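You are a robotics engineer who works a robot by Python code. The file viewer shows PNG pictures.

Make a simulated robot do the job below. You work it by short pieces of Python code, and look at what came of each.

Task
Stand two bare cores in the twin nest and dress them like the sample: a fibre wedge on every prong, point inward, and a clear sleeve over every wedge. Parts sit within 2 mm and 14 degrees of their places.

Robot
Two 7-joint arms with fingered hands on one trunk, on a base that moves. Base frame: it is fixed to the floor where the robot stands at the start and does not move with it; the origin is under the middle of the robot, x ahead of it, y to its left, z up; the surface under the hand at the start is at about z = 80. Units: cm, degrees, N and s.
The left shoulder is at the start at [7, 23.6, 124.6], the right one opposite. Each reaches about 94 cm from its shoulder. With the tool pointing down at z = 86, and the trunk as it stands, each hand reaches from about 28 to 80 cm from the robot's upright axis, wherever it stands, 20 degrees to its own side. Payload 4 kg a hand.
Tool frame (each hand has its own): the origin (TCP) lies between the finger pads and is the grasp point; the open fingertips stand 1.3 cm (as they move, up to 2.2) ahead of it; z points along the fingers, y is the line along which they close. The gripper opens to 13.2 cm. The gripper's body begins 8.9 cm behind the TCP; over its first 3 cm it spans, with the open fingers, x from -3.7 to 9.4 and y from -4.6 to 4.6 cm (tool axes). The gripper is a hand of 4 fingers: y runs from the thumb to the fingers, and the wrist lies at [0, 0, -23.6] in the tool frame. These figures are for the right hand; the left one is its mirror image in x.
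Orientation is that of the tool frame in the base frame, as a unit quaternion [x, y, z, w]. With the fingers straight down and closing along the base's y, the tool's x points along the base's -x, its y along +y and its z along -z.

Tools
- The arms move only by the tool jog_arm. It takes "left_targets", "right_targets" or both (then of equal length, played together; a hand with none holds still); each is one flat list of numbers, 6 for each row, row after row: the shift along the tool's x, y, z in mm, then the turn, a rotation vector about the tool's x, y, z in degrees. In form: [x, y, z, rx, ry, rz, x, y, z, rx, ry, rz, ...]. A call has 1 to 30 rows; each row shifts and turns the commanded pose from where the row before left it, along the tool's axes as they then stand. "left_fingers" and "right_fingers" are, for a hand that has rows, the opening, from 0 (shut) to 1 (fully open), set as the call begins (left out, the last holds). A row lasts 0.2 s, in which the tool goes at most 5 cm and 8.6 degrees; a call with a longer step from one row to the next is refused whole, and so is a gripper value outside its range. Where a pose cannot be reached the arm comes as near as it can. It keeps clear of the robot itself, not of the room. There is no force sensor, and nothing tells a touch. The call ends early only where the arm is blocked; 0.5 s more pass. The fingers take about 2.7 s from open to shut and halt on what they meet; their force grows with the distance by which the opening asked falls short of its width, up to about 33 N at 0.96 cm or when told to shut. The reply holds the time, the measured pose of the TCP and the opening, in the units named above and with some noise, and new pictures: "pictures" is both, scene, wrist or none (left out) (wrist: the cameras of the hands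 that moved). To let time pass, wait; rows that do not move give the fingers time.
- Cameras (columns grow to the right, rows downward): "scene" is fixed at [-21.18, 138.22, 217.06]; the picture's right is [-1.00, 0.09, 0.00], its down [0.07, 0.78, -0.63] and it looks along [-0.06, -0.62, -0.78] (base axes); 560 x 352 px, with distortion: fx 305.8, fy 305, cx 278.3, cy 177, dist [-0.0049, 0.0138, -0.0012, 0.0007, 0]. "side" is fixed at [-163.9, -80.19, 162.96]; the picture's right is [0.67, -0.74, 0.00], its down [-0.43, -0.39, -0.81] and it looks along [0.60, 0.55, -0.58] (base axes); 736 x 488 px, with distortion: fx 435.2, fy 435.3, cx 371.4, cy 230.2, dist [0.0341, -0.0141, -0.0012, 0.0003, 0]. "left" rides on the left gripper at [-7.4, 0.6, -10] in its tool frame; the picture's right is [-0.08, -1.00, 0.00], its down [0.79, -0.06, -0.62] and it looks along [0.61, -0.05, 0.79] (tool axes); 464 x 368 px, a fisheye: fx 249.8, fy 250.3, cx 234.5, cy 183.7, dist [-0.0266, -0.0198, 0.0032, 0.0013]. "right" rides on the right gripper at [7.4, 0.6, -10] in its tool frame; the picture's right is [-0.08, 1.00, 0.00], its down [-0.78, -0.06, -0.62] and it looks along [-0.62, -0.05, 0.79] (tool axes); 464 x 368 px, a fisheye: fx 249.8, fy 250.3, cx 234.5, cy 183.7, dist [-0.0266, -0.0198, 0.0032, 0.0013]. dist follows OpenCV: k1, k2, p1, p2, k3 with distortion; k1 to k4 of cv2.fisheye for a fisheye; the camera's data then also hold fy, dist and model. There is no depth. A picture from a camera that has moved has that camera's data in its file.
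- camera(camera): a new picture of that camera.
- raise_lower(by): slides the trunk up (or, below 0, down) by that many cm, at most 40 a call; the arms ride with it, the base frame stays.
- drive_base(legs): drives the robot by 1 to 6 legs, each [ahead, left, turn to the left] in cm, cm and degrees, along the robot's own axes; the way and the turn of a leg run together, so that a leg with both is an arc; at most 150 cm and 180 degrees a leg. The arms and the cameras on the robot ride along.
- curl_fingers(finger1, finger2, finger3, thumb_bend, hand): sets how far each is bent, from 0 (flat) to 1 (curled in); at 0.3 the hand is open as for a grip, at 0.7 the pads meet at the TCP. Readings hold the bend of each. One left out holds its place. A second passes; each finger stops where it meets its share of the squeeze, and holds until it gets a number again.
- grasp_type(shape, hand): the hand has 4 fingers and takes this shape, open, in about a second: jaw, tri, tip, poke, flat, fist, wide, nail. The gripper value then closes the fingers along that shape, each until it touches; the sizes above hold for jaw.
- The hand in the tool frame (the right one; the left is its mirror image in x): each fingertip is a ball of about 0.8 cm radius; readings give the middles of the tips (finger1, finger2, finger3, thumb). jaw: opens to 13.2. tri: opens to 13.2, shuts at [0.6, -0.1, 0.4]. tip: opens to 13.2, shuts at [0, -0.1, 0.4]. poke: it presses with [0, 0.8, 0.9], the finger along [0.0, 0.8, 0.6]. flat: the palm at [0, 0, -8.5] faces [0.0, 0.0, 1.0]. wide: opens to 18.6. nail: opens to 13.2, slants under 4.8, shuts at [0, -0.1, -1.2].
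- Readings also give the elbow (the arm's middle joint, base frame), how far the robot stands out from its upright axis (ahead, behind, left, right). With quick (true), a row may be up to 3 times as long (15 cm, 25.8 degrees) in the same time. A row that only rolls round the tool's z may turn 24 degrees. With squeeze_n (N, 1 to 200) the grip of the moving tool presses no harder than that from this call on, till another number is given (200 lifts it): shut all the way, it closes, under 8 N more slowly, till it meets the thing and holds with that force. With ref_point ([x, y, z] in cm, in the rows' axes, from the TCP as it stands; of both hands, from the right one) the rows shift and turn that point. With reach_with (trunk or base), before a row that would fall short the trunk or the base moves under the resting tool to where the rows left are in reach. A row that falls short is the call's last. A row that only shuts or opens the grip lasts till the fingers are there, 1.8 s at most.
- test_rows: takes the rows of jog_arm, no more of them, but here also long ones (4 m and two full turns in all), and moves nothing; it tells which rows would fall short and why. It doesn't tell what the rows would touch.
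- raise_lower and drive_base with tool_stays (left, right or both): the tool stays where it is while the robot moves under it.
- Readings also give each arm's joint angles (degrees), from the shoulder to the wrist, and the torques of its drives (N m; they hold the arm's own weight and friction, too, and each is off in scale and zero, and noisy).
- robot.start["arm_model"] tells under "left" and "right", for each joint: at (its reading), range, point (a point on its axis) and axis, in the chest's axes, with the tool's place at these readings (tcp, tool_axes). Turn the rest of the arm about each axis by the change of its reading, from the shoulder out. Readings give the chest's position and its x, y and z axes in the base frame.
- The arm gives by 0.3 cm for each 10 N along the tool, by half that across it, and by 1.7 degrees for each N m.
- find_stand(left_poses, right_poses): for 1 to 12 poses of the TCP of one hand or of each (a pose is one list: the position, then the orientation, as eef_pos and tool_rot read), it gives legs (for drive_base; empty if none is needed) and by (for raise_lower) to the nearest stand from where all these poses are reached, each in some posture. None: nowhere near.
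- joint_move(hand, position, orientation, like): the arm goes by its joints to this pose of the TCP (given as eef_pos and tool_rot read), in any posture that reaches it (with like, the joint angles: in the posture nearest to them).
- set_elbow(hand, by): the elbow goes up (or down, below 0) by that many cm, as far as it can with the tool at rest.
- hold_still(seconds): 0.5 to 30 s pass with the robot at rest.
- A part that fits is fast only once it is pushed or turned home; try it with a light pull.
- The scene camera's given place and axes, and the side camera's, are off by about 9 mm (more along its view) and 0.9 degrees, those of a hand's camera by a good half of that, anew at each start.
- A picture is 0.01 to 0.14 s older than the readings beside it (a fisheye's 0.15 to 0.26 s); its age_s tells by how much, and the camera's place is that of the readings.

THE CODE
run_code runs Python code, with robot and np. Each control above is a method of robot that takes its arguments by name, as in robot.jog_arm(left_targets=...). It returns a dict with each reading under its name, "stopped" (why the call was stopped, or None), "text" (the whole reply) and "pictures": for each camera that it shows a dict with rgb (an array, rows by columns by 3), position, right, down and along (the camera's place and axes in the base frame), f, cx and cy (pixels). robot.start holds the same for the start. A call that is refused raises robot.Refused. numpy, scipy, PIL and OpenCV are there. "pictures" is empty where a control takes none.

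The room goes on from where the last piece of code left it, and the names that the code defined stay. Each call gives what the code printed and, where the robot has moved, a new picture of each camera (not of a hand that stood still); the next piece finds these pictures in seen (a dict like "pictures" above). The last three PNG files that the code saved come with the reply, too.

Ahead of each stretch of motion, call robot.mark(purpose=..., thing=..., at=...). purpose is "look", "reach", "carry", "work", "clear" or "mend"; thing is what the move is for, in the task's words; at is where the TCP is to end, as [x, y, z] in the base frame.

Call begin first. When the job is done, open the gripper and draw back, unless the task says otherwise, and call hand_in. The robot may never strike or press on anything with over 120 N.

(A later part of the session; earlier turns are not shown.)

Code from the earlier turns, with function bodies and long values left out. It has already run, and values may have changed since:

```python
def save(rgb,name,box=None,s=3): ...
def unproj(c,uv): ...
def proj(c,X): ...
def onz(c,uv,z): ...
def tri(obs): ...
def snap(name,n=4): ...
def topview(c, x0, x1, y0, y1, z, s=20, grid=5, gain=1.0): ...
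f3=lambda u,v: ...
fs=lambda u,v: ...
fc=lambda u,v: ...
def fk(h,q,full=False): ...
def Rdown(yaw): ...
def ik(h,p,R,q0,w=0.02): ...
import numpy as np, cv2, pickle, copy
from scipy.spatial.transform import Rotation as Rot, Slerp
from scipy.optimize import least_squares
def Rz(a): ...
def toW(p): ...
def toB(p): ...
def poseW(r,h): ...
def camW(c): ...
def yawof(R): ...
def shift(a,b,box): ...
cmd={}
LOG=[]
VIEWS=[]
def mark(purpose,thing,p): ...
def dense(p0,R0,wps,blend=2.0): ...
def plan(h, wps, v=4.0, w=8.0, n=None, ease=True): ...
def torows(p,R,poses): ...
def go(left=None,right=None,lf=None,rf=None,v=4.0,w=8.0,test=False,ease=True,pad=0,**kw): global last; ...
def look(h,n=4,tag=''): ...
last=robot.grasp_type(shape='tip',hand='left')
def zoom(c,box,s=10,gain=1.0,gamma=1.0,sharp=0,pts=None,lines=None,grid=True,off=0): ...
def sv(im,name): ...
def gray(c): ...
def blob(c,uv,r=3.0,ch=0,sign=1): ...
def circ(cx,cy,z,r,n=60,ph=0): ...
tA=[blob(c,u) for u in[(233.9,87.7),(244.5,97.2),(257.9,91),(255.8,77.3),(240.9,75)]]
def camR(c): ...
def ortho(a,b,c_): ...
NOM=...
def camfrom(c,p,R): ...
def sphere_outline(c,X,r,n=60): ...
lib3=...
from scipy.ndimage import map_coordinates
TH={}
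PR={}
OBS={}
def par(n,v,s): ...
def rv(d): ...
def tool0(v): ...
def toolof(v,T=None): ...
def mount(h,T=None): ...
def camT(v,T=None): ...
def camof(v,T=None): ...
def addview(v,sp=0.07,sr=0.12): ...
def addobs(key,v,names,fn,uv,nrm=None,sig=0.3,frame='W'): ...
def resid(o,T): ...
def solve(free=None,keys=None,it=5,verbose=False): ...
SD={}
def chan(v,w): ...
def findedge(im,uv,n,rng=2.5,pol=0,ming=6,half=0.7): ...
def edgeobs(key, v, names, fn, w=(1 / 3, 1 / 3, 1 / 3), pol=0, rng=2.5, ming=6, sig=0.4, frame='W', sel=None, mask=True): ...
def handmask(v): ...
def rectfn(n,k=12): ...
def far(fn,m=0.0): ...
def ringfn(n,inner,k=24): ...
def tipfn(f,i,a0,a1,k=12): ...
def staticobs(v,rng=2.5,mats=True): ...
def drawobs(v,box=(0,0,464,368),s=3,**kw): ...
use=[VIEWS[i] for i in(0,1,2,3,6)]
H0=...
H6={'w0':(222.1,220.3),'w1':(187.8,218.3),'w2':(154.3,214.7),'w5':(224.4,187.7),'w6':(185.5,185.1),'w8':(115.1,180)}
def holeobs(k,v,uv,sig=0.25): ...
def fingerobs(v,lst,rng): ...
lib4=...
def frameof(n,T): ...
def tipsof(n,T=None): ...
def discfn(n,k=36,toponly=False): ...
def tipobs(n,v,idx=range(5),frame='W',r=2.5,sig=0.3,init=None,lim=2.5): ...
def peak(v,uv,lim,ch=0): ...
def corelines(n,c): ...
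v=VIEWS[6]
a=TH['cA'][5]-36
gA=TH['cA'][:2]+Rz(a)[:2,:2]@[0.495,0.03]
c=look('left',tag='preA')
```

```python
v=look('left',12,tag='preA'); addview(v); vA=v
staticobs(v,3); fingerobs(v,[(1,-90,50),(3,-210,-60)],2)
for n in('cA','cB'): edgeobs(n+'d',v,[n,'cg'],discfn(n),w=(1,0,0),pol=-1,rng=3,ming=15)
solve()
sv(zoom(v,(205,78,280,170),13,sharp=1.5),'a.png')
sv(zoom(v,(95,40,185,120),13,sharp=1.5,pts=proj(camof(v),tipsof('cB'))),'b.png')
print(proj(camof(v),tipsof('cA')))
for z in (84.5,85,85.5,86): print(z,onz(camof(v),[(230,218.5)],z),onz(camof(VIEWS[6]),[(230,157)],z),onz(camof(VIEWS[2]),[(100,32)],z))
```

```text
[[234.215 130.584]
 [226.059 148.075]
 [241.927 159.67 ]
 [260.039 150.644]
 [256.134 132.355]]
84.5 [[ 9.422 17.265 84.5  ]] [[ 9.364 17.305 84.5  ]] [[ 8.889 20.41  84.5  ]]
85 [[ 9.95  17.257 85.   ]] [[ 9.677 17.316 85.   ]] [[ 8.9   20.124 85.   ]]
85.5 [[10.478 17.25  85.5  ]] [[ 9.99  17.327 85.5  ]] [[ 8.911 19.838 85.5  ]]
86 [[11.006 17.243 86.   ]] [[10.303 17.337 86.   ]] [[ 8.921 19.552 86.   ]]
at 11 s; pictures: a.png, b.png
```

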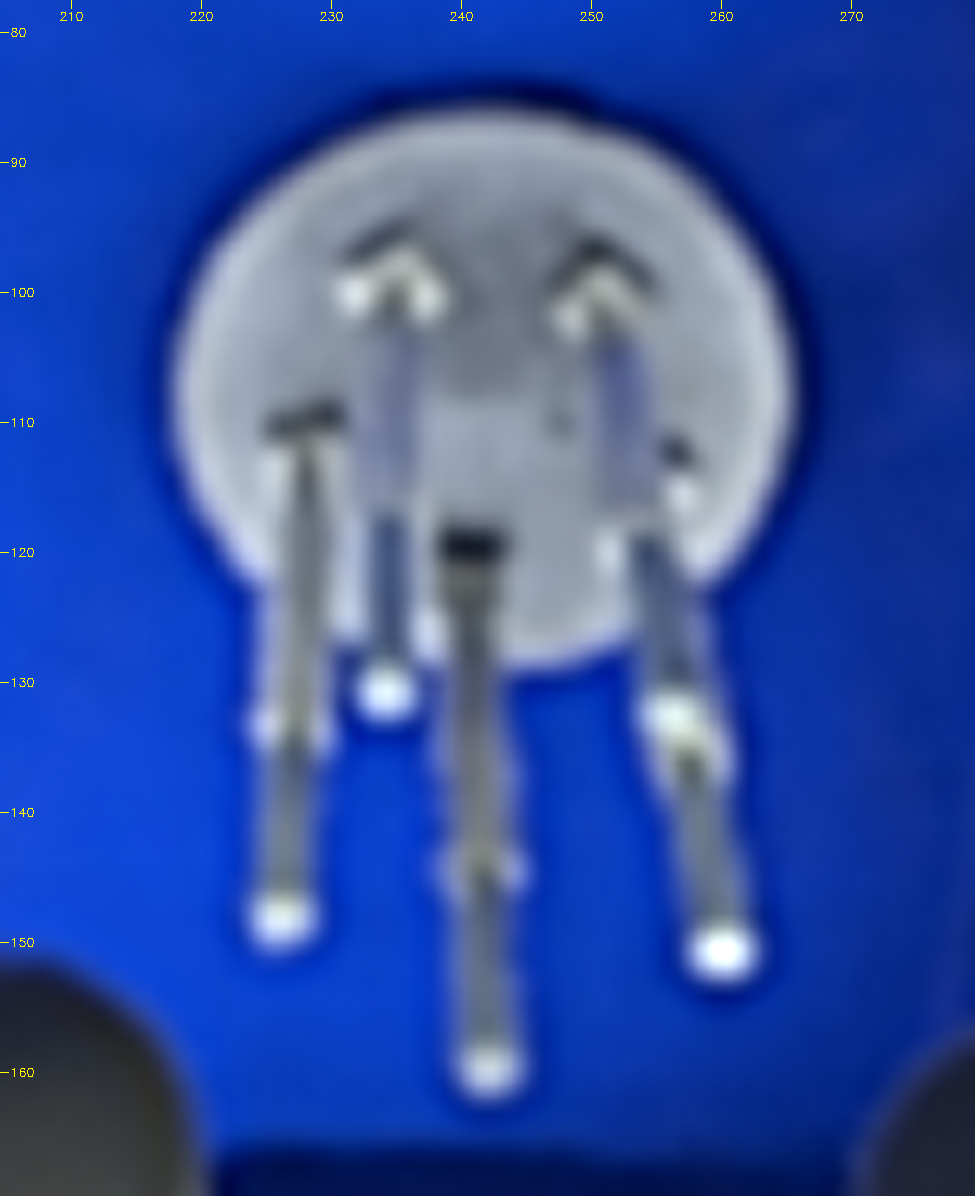

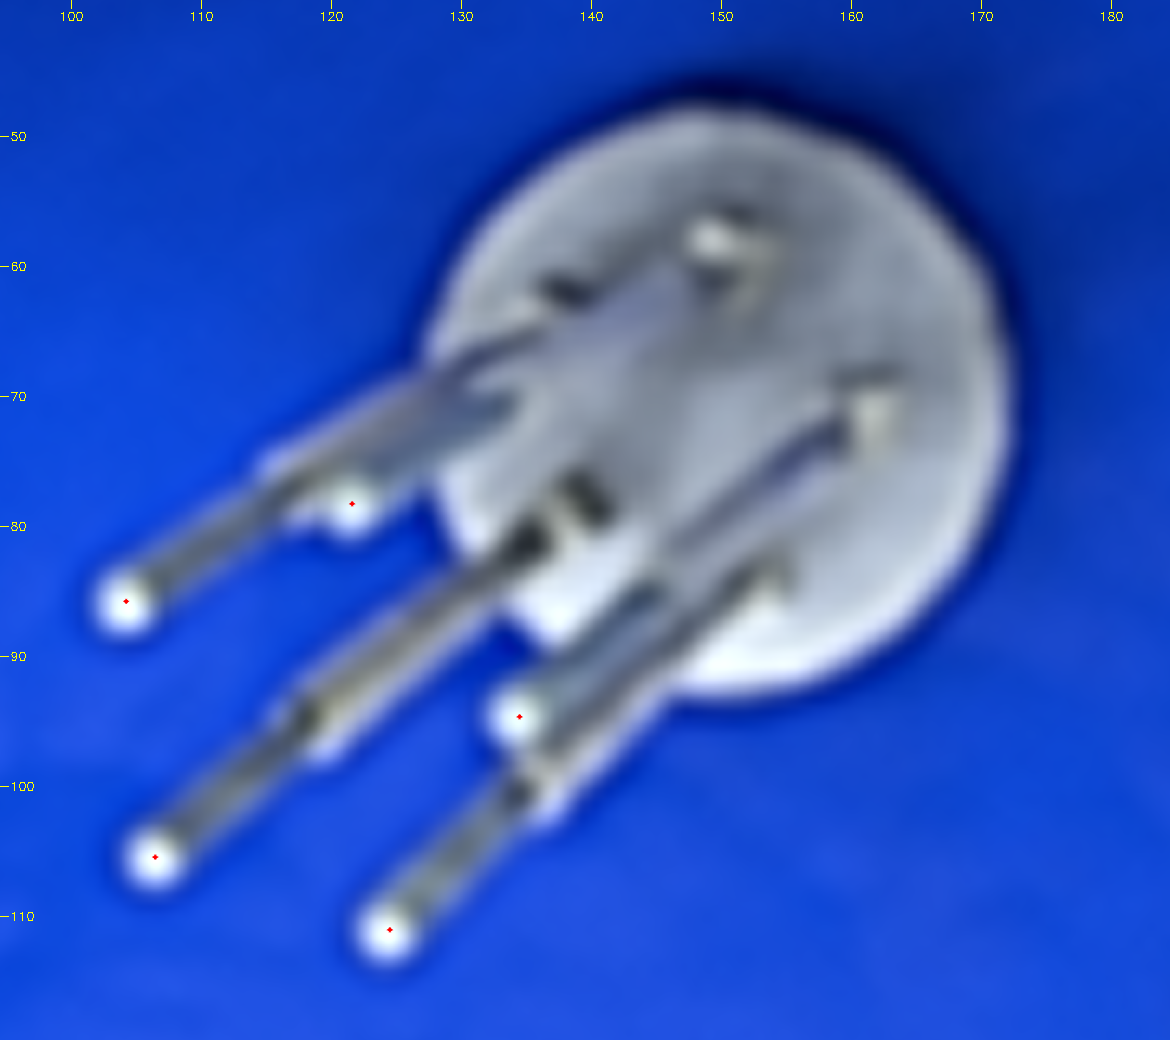

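```python
v=vA
addobs('cAt',v,['cA','cg'],lambda T,c:tipsof('cA',T),[(234.1,130.7),(226.1,147.9),(242.1,159.8),(260.0,150.7),(256.4,132.7)],None,0.3)
tipobs('cB',v)
for k,u in {'w0':(226.2,276.2),'w1':(187.0,274.0),'w5':(226.0,248.3),'w6':(180.2,246.7)}.items(): holeobs(k,v,u,0.5)
solve()
for n in('cA','cB','cg','mleft','plate','ring','rL','rR'): print(n,TH[n],SD[n])
def cmderr(v):
    p,R=toolof(v); return p-v['cmd'][0],Rot.from_matrix(R@v['cmd'][1].T).as_rotvec(degrees=True)
for i in(2,6,v['id']): print(i,cmderr(VIEWS[i]),TH['v%d'%i])
e=cmderr(v)[0]
a=TH['cA'][5]; gA=np.r_[TH['cA'][:2]+Rz(a)[:2,:2]@[-0.495,0.03],86.35]
mark('reach','bare core',gA)
go(left=[(gA-e+[0,0,1.9],Rdown(a)),(gA-e,Rdown(a),1.0)],v=2)
v=look('left',tag='atA'); addview(v)
edgeobs('cAd',v,['cA','cg'],discfn('cA'),w=(1,0,0),pol=-1,rng=3,ming=15); tipobs('cA',v,lim=3); solve(['v%d'%v['id']])
p,R=toolof(v); print(p,yawof(R),'tips in tool',(tipsof('cA')-p)@R)
sv(zoom(v,(150,90,330,230),7,sharp=1,lines=corelines('cA',camof(v))),'a.png')
```

```text
cA [18.574 16.387 80.332  0.    -0.    32.127] [0.061 0.052 0.089 0.01  0.01  0.411]
cB [22.222 24.243 80.353  0.001 -0.001 49.743] [0.061 0.061 0.092 0.01  0.01  0.454]
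cg [2.041 0.045 1.159 6.413] [0.011 0.063 0.007 0.048]
mleft [ 0.028  0.241 -0.181 -0.149  0.324 -0.035] [0.039 0.038 0.041 0.072 0.096 0.093]
plate [-0.017  0.141 81.028  4.225  9.96  -0.128] [0.063 0.052 0.065 0.014 0.02  0.141]
ring [2.045 2.862 0.751 2.077] [0.011 0.009 0.026 0.013]
rL [-0.013  4.637] [0.061 0.048]
rR [-0.018 -4.363] [0.062 0.052]
2 (array([-0.052,  0.008, -0.042]), array([ 0.088, -0.098, -0.054])) [ 0.083 -0.023 -0.024 -0.014 -0.119 -0.071]
6 (array([-0.112,  0.016, -0.211]), array([ 0.116, -0.292,  0.038])) [-0.038 -0.028 -0.163  0.057 -0.082 -0.019]
8 (array([-0.114,  0.231, -0.054]), array([0.013, 0.174, 0.14 ])) [ 0.018  0.067  0.16  -0.112  0.279 -0.024]
left t 12.7 at [18.04 15.82 86.44] yaw 31.9 err [-0.22 -0.1   0.04] [ 0.17  0.46 -0.25] grip 3.5 q [96.7, 17.6, -119.0, 65.8, -67.7, 16.8, -97.9]
[17.958 16.009 86.422] 31.90186122962849 tips in tool [[-1.88   0.    -0.33 ]
 [-1.075  1.099 -0.325]
 [ 0.219  0.673 -0.321]
 [ 0.214 -0.689 -0.323]
 [-1.084 -1.105 -0.329]]
at 13 s; pictures: scene, left, side, a.png
```

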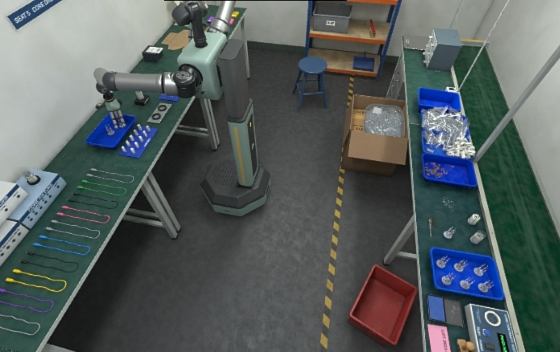

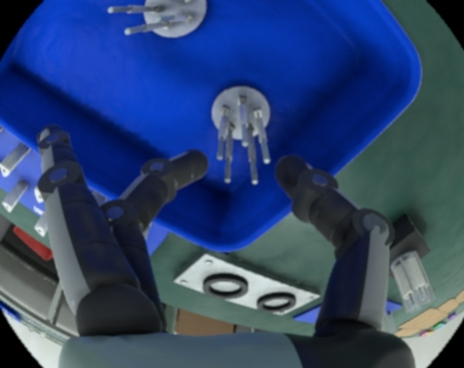

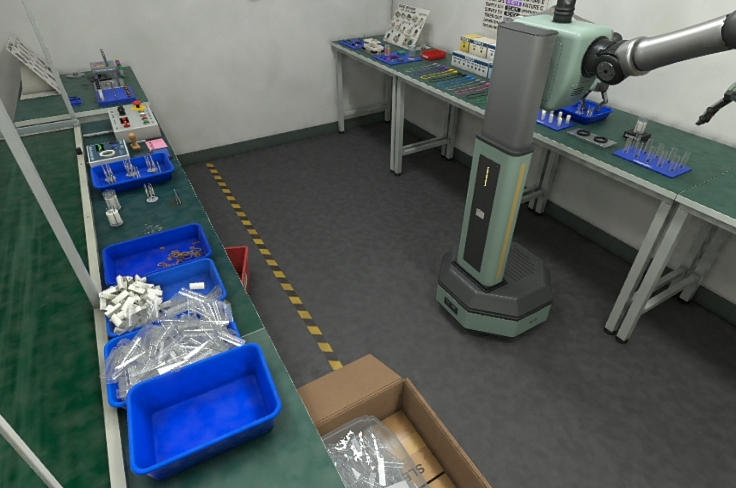

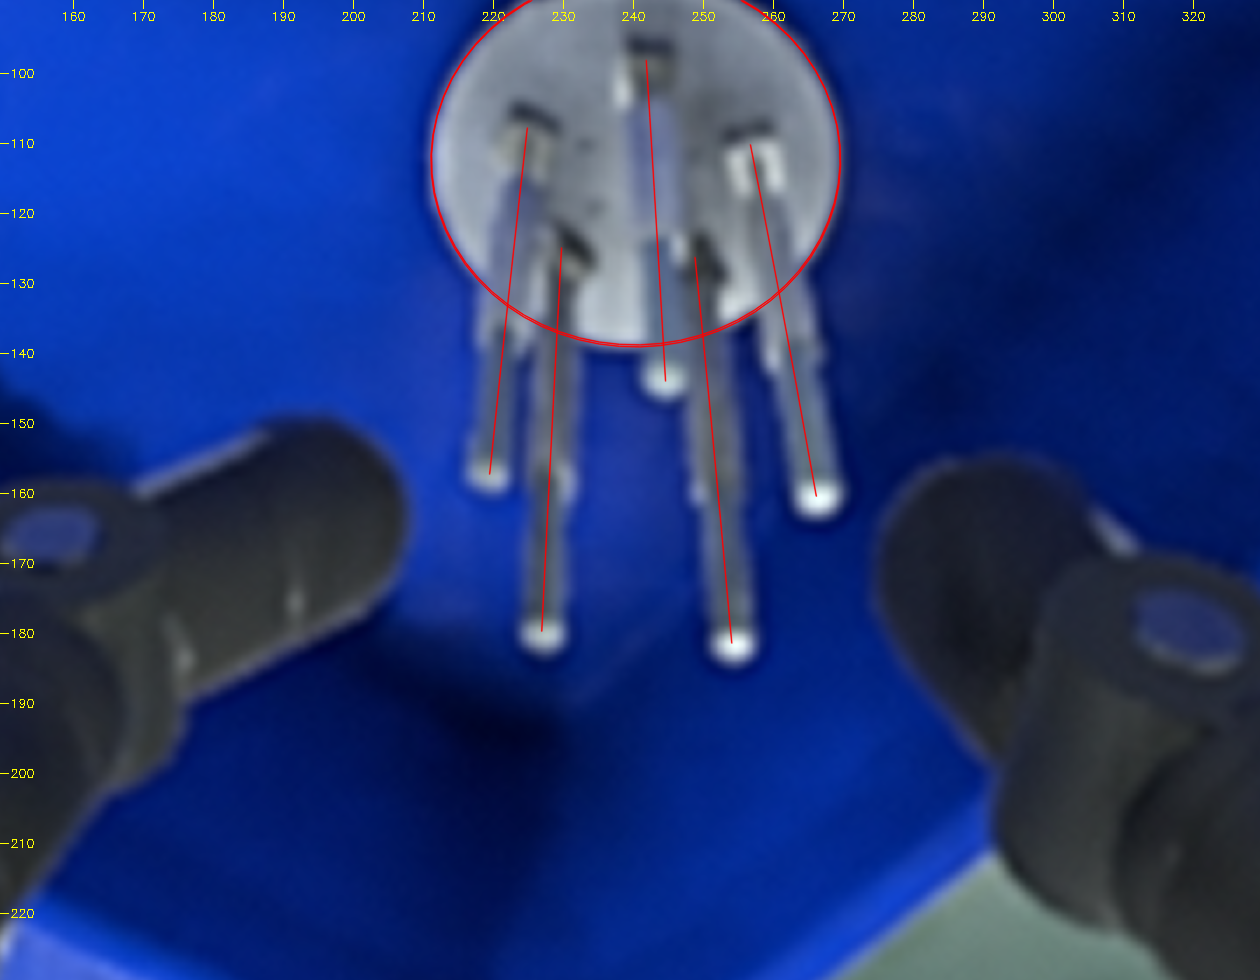

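```python
p0,R0=cmd['left']
go(left=[(p0+R0@[-0.2,0,0.2],R0)],lf=0,squeeze_n=7,pad=5)
print(last['left_fingertips'],last['left_bend'],last['left_grip_width'])
v=look('left',tag='gripA'); addview(v)
save(v['rgb'],'l.png',(130,60,350,240),s=6)
```

```text
left t 14.3 at [18.2  16.09 86.18] yaw 31.9 err [-0.22  0.07 -0.02] [ 0.06  0.41 -0.25] grip 1.3 q [96.6, 17.6, -119.2, 65.3, -67.5, 16.9, -98.3]
[[-2.21, 9.3, -0.43], [0.03, 1.23, 0.36], [2.34, 9.32, -0.42], [0.01, -1.51, 0.34]] [0.1, 0.68, 0.1, 0.66] 1.3
at 14 s; pictures: scene, left, side, l.png
```

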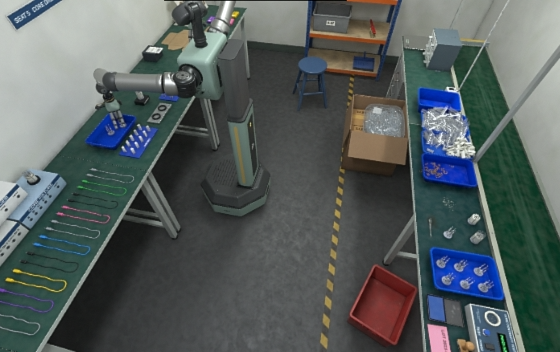

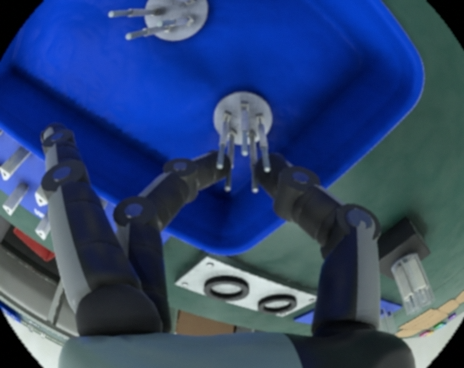

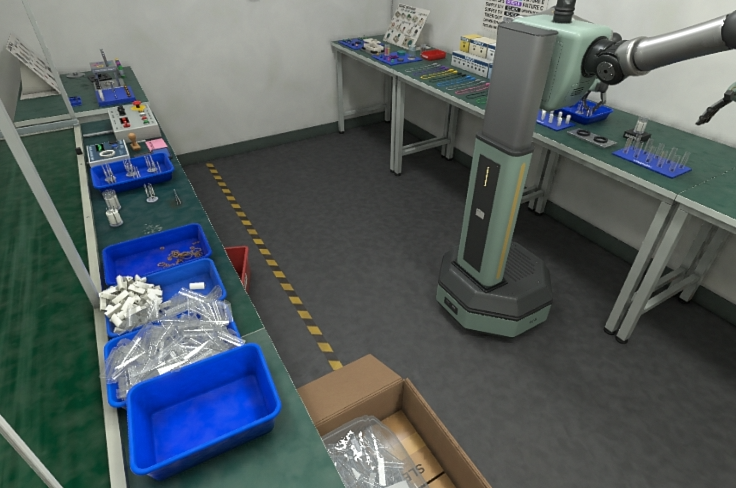

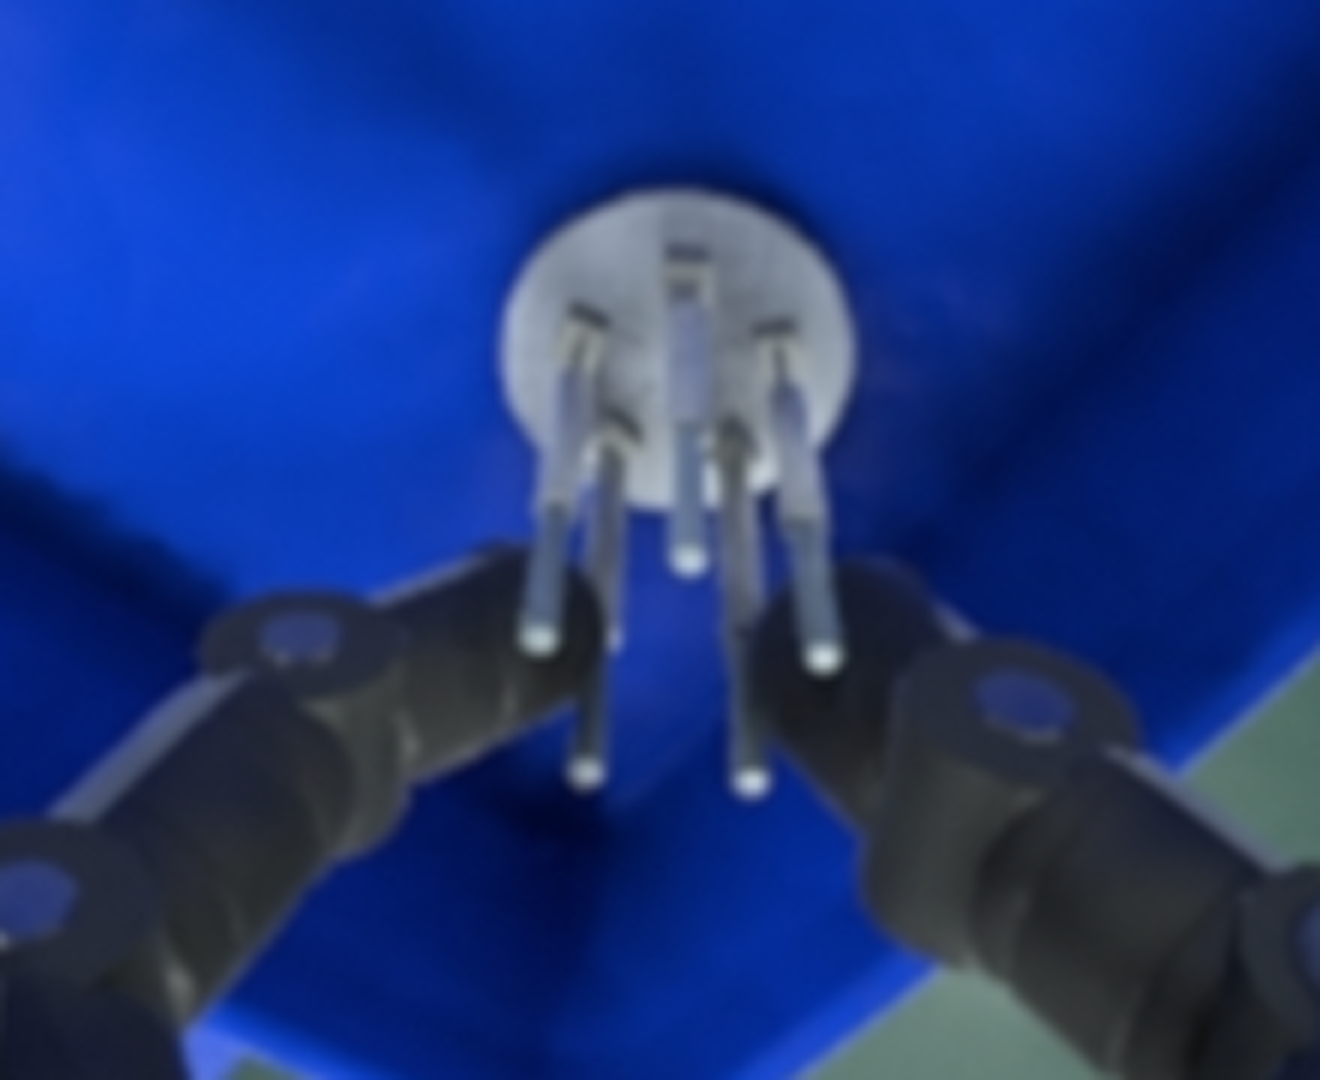

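```python
p0,R0=cmd['left']; a=10
tg=np.r_[TH['rR']+Rz(a)[:2,:2]@[-0.5,0],88.6]
mark('carry','bare core',tg-[0,0,1.7])
go(left=[(p0+[0,0,1.2],R0,1.2),(p0+[-0.5,-0.3,5.0],R0,2.5),(p0+[-3,-3,6.5],Rdown(29),3),(np.r_[4,0,92.4],Rdown(14),4),(tg+[0,0,1.5],Rdown(a),3),(tg,Rdown(a),1.5)])
print(last['left_fingertips'],last['left_grip_width'])
v=look('left',8,tag='coreA over R'); addview(v)
staticobs(v,3); solve(['v%d'%v['id']]); staticobs(v,2); solve(['v%d'%v['id']])
sv(drawobs(v),'a.png'); sv(zoom(v,(170,50,320,210),8,sharp=1),'b.png')
```

```text
left t 17.3 at [-0.72 -4.26 88.79] yaw 10.1 err [-0.21  0.19  0.19] [0.06 0.25 0.06] grip 1.22 q [100.8, 4.2, -111.1, 98.5, -68.4, 7.7, -75.8]
[[-2.26, 7.86, 0.42], [-0.09, 1.32, 0.5], [2.3, 7.75, 0.43], [-0.04, -1.45, 0.31]] 1.22
at 17 s; pictures: scene, left, side, a.png, b.png
```

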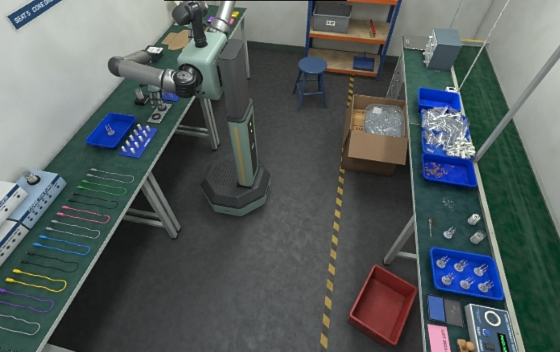

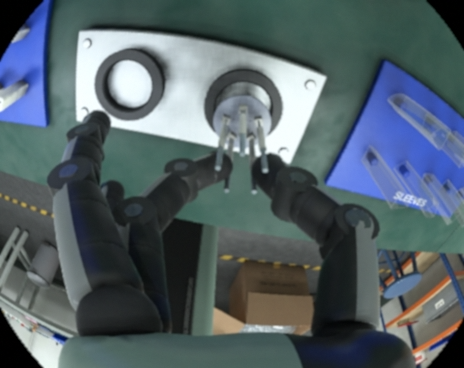

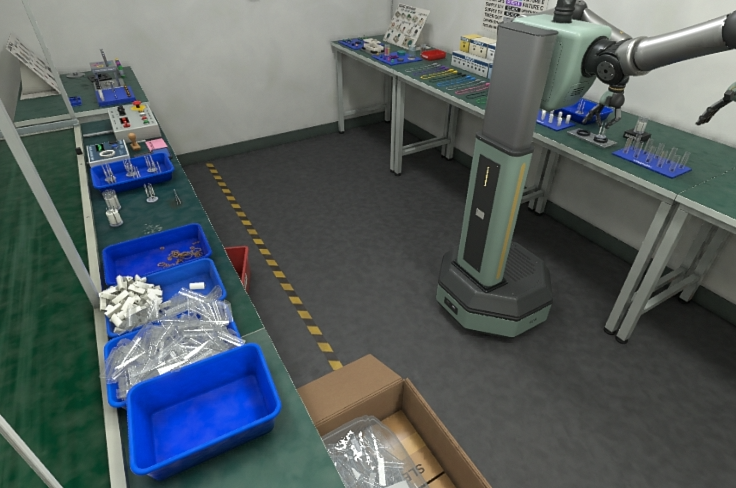

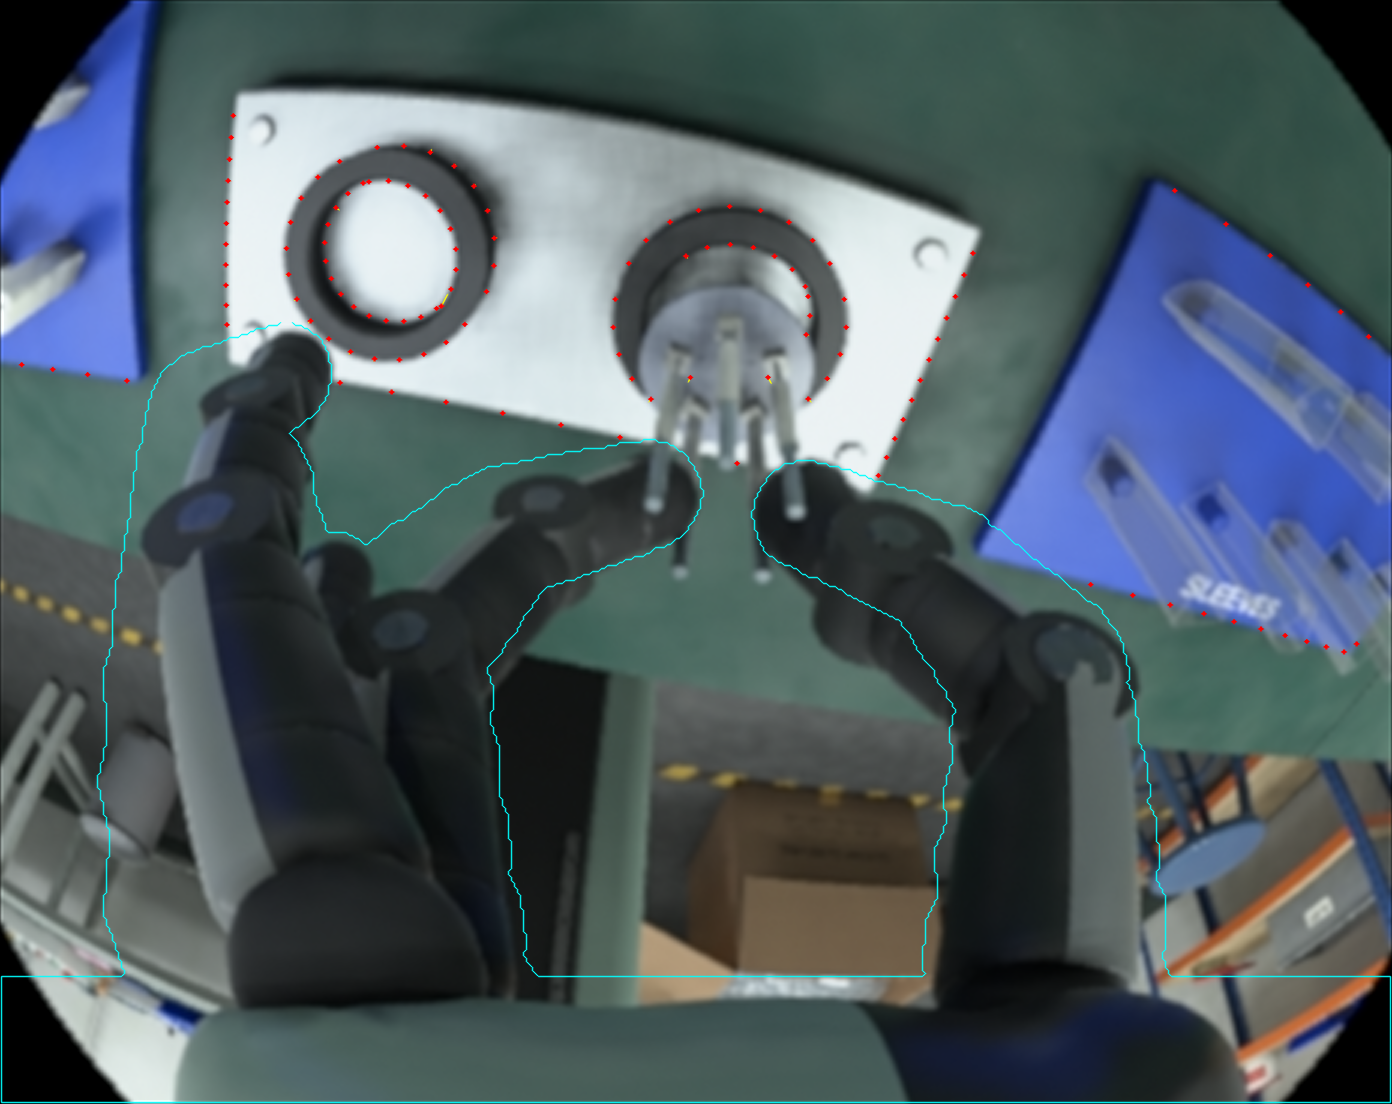

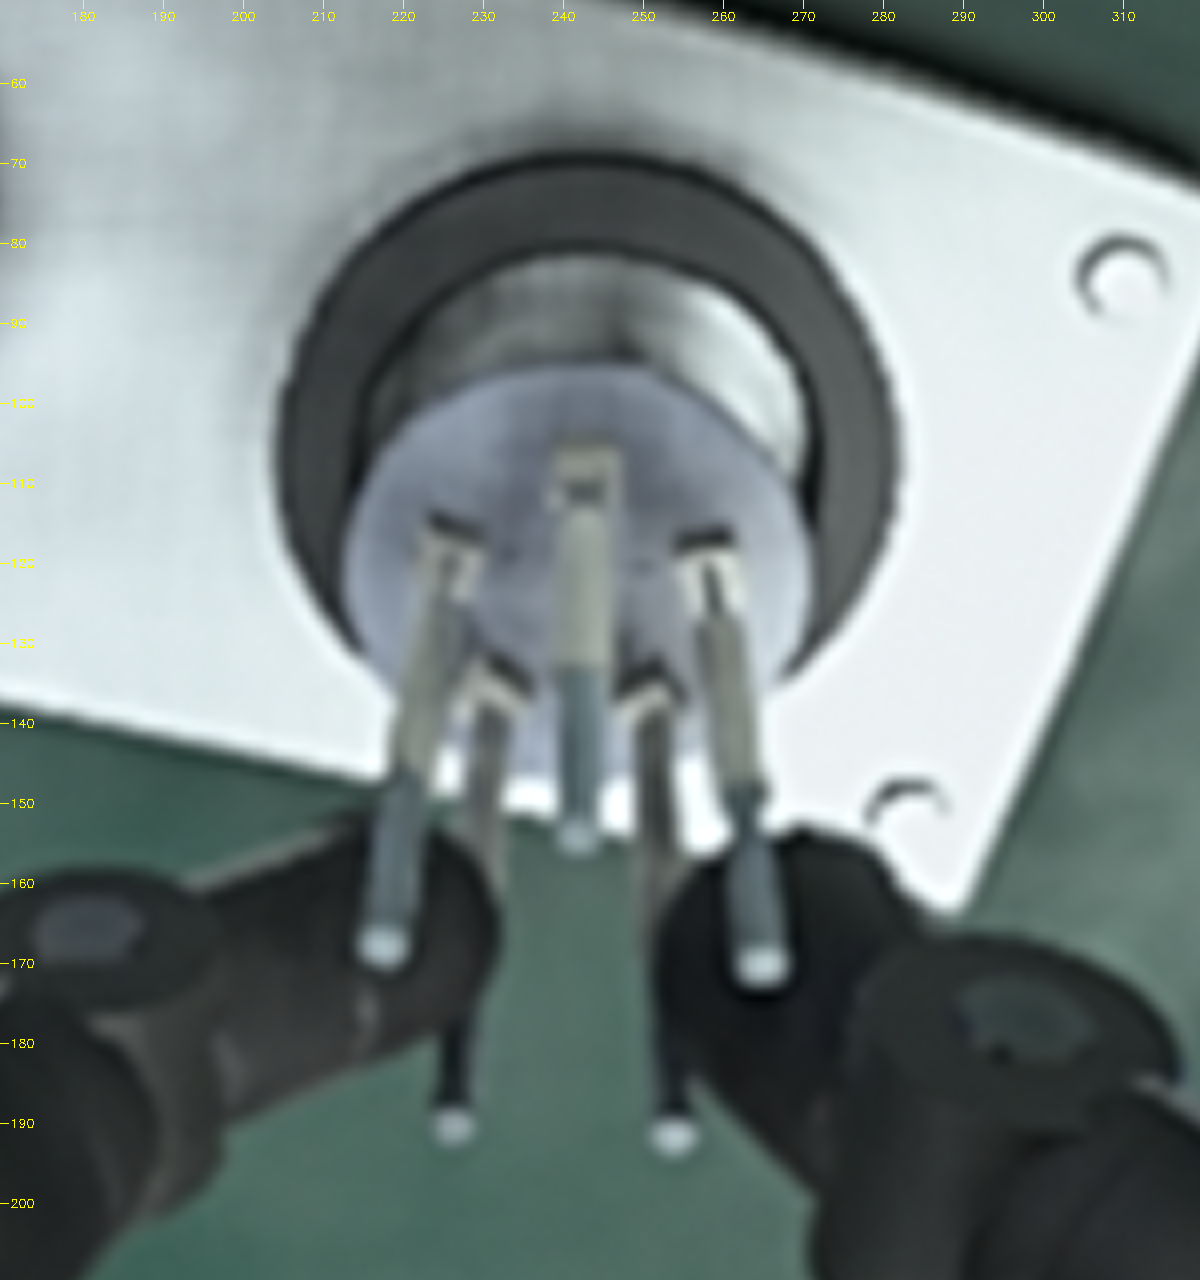

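```python
for l in LOG: print(l['clock'],l['left_bend'],l['left_grip_width'],l['left_fingertips'][0])
vH=v; OBS.pop((v['id'],'rR1'),None)
solve(['v%d'%v['id']])
def heldcore(v,n,tips,init):
    par(n,init,[1,1,1,15,15,30])
    addobs(n+'t',v,[n,'cg'],lambda T,c:tipsof(n,T),tips,None,0.3)
    solve([n])
    for rng in(5,2): 
        edgeobs(n+'d',v,[n,'cg'],discfn(n),w=(0,0,1),pol=0,rng=rng,ming=8,mask=False); solve([n])
    p,R=frameof(n,TH); pt,Rt=toolof(v)
    print(n,TH[n],SD[n],'in tool',(p-pt)@Rt,'axis',R[:,2]@Rt, 'tool',pt)
heldcore(v,'hA',[(242,154.3),(217.5,167.8),(226.3,190.3),(253.8,191.6),(264.8,170.1)],[0,-4.4,83,0,0,10])
print(TH['rR'],cmderr(v))
sv(zoom(v,(190,60,300,205),8,sharp=1,lines=corelines('hA',camof(v))),'b.png')
sv(zoom(camW(snap('side',8)),(570,100,630,155),18,sharp=1),'a.png')
```

```text
9.3 [0.05, 0.54, 0.05, 0.54] 5.26 [-2.35, 9.88, -0.81]
10.6 [0.02, 0.6, 0.02, 0.6] 3.46 [-2.29, 10.13, -1.03]
12.7 [0.02, 0.6, 0.02, 0.59] 3.5 [-2.29, 10.13, -1.03]
14.3 [0.1, 0.68, 0.1, 0.66] 1.3 [-2.21, 9.3, -0.43]
17.3 [0.27, 0.67, 0.27, 0.66] 1.22 [-2.26, 7.86, 0.42]
hA [-0.622 -4.417 83.098 -1.604  1.096 12.594] [0.017 0.01  0.04  0.107 0.178 0.358] in tool [-0.193 -0.152  5.757] axis [-0.024  0.029 -0.999] tool [-0.837 -4.325 88.856]
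[-0.018 -4.363] (array([-0.326,  0.125,  0.256]), array([ 0.255,  0.011, -0.105]))
at 17 s; pictures: b.png, a.png
```

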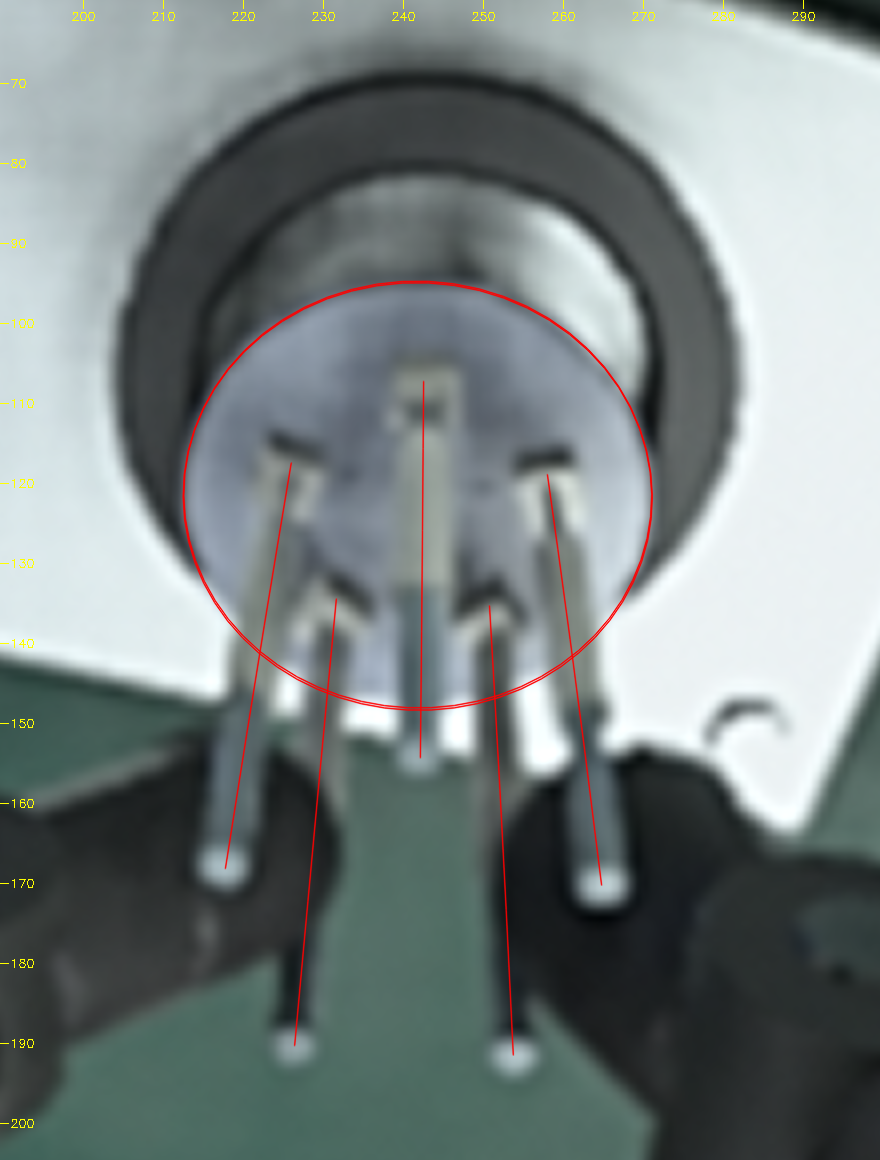

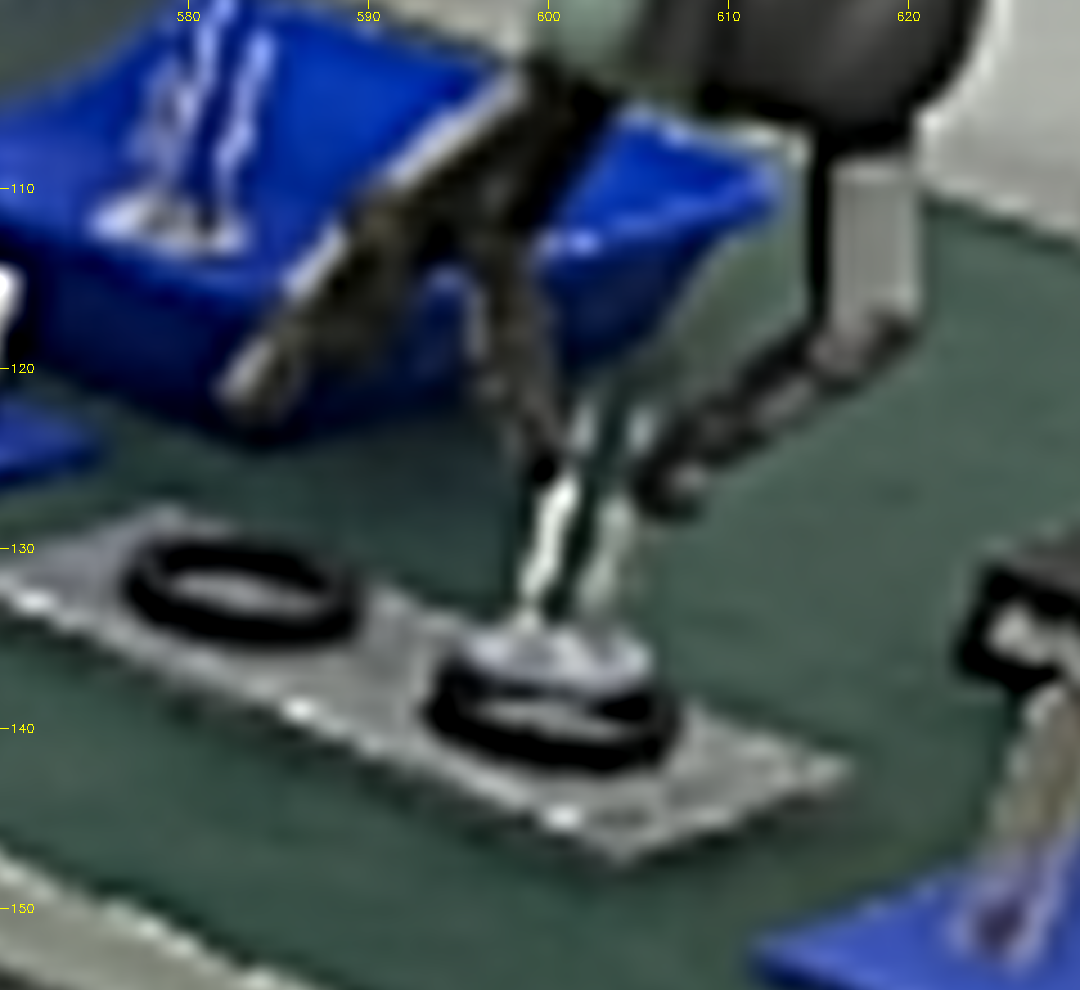

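```python
from scipy.special import erf
def profile(v,key,ch=1):
    o=OBS[(v['id'],key)]; s=np.arange(-6,6.01,0.25); q=o['uv'][:,None]+o['n'][:,None]*s[None,:,None]
    return s,map_coordinates(v['rgbf'][...,ch],[q[...,1],q[...,0]],order=3)
for vv,key in((vH,'plate'),(VIEWS[2],'plate'),(VIEWS[1],'plate'),(VIEWS[1],'matS')):
    s,pr=profile(vv,key,2); m=pr[:8].mean(0); print(vv['id'],key,m[::2].round(0))
    for g in(1,1.5,2.2):
        f=lambda p:np.maximum(p[0]+p[1]*erf((s-p[2])/p[3]/1.414),1e-3)**(1/g)*255-m
        a,b=(m[-1]/255)**g,(m[0]/255)**g
        r_=least_squares(f,[(a+b)/2,(a-b)/2,0,1]); print('  gamma',g,'rms %.2f'%np.sqrt((r_.fun**2).mean()),r_.x)
```

```text
11 plate [234. 236. 238. 239. 240. 241. 241. 240. 237. 229. 215. 192. 165. 136. 113.  99.  93.  92.  93.  93.  93.  94.  94.  95.  95.]
  gamma 1 rms 1.55 [ 0.651 -0.286 -0.038  0.958]
  gamma 1.5 rms 1.49 [ 0.564 -0.343 -0.166  0.945]
  gamma 2.2 rms 1.44 [ 0.488 -0.379 -0.334  0.925]
2 plate [242. 246. 249. 251. 252. 253. 253. 253. 250. 243. 228. 204. 174. 144. 120. 106. 100. 101. 102. 104. 104. 105. 105. 105. 106.]
  gamma 1 rms 2.60 [ 0.693 -0.288 -0.056  0.882]
  gamma 1.5 rms 2.55 [ 0.615 -0.358 -0.167  0.872]
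  gamma 2.2 rms 2.51 [ 0.549 -0.412 -0.314  0.856]
1 plate [ 99. 102. 105. 107. 109. 110. 112. 112. 112. 109. 102.  90.  75.  60.  48.  42.  41.  42.  43.  45.  45.  46.  46.  46.  46.]
  gamma 1 rms 2.98 [ 0.298 -0.125 -0.026  0.708]
  gamma 1.5 rms 2.98 [ 0.174 -0.102 -0.115  0.7  ]
  gamma 2.2 rms 2.97 [ 0.086 -0.065 -0.233  0.687]
1 matS [125. 126. 126. 126. 126. 126. 126. 125. 123. 118. 112. 103.  93.  82.  73.  67.  63.  61.  61.  61.  61.  61.  61.  61.  61.]
  gamma 1 rms 0.28 [ 0.366 -0.128 -0.036  1.202]
  gamma 1.5 rms 0.26 [ 0.232 -0.115 -0.164  1.192]
  gamma 2.2 rms 0.28 [ 0.127 -0.085 -0.336  1.175]
at 17 s; pictures: none, as the robot has not moved
```

```python
par('eb',[0.0],0.3)
_addobs=addobs
def resid(o,T):
    if 'raw' in o: return o['raw'](T)
    c=camof(o['v'],T) if o['frame']=='W' else camT(o['v'],T)
    d=proj(c,o['fn'](T,c))-o['uv']
    if o['n'] is None: return d.ravel()
    return (d*o['n']).sum(1)-o.get('pol',0)*T['eb'][0]
def edgeobs(key,v,names,fn,w=(1/3,1/3,1/3),pol=0,rng=2.5,ming=6,sig=0.4,frame='W',sel=None,mask=True):
    c=camof(v) if frame=='W' else camT(v)
    X,Tg,Ou=fn(TH,c); uv=proj(c,X); t=proj(c,X+0.01*Tg)-uv; t/=np.linalg.norm(t,axis=1,keepdims=True)+1e-12
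    n=np.stack([-t[:,1],t[:,0]],1); n*=np.sign(((proj(c,X+0.01*Ou)-uv)*n).sum(1))[:,None]
    im=chan(v,w); q,ok,b=findedge(im,uv,n,rng,pol,ming)
    if sel is not None: ok&=sel(X,uv,c) if callable(sel) else sel
    if mask:
        m=handmask(v); ii=np.clip(np.round(uv).astype(int),0,[463,367]); ok&=~m[ii[:,1],ii[:,0]]
    addobs(key,v,list(names)+['eb'],lambda T,c,ok=ok:fn(T,c)[0][ok],q[ok],n[ok],sig,frame)
    if ok.any():
        im=chan(v,np.maximum(w,0)/np.maximum(w,0).sum())
        a,b=[map_coordinates(im,(q+s*n)[ok].T[::-1],order=1,mode='nearest') for s in(2,-2)]
        OBS[(v['id'],key)]['pol']=2*(a-b)/(a+b+1)
    return ok.sum()
for v in VIEWS: v.pop('hm',None)
def handmask(v):
    if 'hm' in v: return v['hm']
    c=camT(v); m=np.zeros((368,464),np.uint8); ft=np.array(v['read'][v['hand']+'_fingertips'])
    for i,f in enumerate(ft):
        sg=1 if i<3 else -1; y=abs(f[1]); base=np.array([f[0],sg*3.0,-9.5])
        if i<3: mid=np.array([f[0],3.3+0.42*y,-3.6]); dip=np.array([f[0],y+max(0.0,2.3-0.3*y),f[2]-min(2.2,1.2+0.15*y)])
        else: mid=np.array([f[0],-(4.6+0.25*y),-3.6]); dip=np.array([f[0],-(y+max(0.0,2.0-0.2*y)),f[2]-min(2.2,1.5+0.15*y)])
        for a,b,r0,r1 in((f,dip,1.0+.1*(i==3),1.35),(dip,mid,1.35,1.45),(mid,base,1.45,1.5)):
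            for u in np.linspace(0,1,7):
                cv2.fillConvexPoly(m,np.round(sphere_outline(c,a+(b-a)*u,r0+(r1-r0)*u,16)).astype(np.int32),1)
    m[325:]=1; v['hm']=m>0; return v['hm']
TH['cg'][1]=0.3; PR['cg'][0][1]=0.35; PR['cg'][1][1]=0.1
for n in('cA','cB'): PR[n][0][2]=80.25; PR[n][1][2]=0.2
vs=[VIEWS[i] for i in(0,1,2,3,6,8,9,11)]
for it in range(2):
    for v in vs: staticobs(v,2)
    OBS.pop((11,'rR1'),None)
    for v in (VIEWS[0],VIEWS[2]): fingerobs(v,[(0,-100,10),(1,-70,10),(2,-70,10),(3,-190,-80)],2)
    for i in(6,8,9): 
        fingerobs(VIEWS[i],[(1,-90,50),(3,-190,-60)],2)
        for n in('cA','cB'): edgeobs(n+'d',VIEWS[i],[n,'cg'],discfn(n,toponly=True),w=(1,0,0),pol=-1,rng=3,ming=15)
    for v in (VIEWS[1],VIEWS[3]): fingerobs(v,[(0,-190,-80),(1,-190,-120),(2,-190,-110),(3,-110,10)],2)
    edgeobs('hAd',vH,['hA','cg'],discfn('hA'),w=(0,0,1),pol=0,rng=2,ming=8,mask=False)
    solve()
for n in TH:
    if n[0]!='w': print(n,TH[n],SD.get(n))
p,R=frameof('hA',TH); pt,Rt=toolof(vH); print('in tool',(p-pt)@Rt,'axis',R[:,2]@Rt, 'tool',pt,cmderr(vH))
sv(drawobs(vH,(190,60,300,205),8,sharp=1),'b.png'); sv(drawobs(VIEWS[9]),'a.png')
```

```text
mleft [ 0.029  0.254 -0.265 -0.147  0.182 -0.032] [0.036 0.035 0.04  0.06  0.079 0.083]
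mright [-0.621 -0.162  0.469 -0.358 -0.484 -0.147] [0.043 0.043 0.041 0.112 0.146 0.095]
plate [ 0.049  0.144 81.03   4.165  9.899 -0.124] [0.053 0.046 0.057 0.014 0.017 0.121]
ring [2.007 2.909 0.815 2.048] [0.009 0.007 0.019 0.01 ]
rL [0.054 4.654] [0.05  0.043]
rR [ 0.032 -4.352] [0.052 0.046]
matW [ 1.076 27.663 80.544  6.687 12.948 -0.08 ] [0.062 0.051 0.071 0.018 0.028 0.111]
matS [  0.968 -27.392  80.6     6.699  12.959  -0.171] [0.069 0.067 0.068 0.018 0.033 0.102]
fo [ 0.006 -0.018  0.019  0.002  0.013 -0.015] [0.029 0.032 0.033 0.029 0.033 0.034]
fr [0.786 0.917] [0.016 0.02 ]
v0 [-0.018  0.006 -0.046  0.005  0.029 -0.05 ] [0.055 0.047 0.055 0.068 0.098 0.061]
v1 [-0.008 -0.017  0.006 -0.068 -0.004  0.042] [0.057 0.053 0.052 0.093 0.105 0.091]
v2 [ 0.065 -0.018 -0.043 -0.026 -0.096 -0.083] [0.052 0.041 0.04  0.066 0.094 0.059]
v3 [-0.001 -0.001  0.012  0.003 -0.021  0.049] [0.064 0.067 0.065 0.094 0.106 0.089]
v6 [-0.018 -0.03  -0.154  0.061 -0.044 -0.039] [0.039 0.036 0.04  0.064 0.08  0.059]
cg [1.985 0.221 1.15  6.591] [0.01  0.065 0.007 0.067]
cA [18.674 16.408 80.334  0.001 -0.    32.176] [0.052 0.046 0.093 0.01  0.01  0.398]
cB [22.3   24.228 80.346  0.001 -0.002 49.797] [0.052 0.054 0.1   0.01  0.01  0.451]
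v8 [ 0.03   0.073  0.179 -0.094  0.291 -0.025] [0.037 0.036 0.035 0.064 0.074 0.063]
v9 [ 0.007  0.014 -0.119  0.074 -0.067  0.067] [0.037 0.037 0.037 0.069 0.083 0.062]
v10 [0. 0. 0. 0. 0. 0.] None
v11 [-0.039 -0.047  0.144  0.07  -0.019 -0.03 ] [0.041 0.036 0.036 0.073 0.105 0.064]
hA [-0.532 -4.383 83.029 -1.75   1.332 12.593] [0.062 0.048 0.108 0.13  0.218 0.363]
eb [0.33] [0.039]
in tool [-0.265 -0.139  5.755] axis [-0.028  0.029 -0.999] tool [-0.815 -4.31  88.784] (array([-0.305,  0.14 ,  0.184]), array([ 0.18 ,  0.016, -0.08 ]))
at 17 s; pictures: b.png, a.png
```

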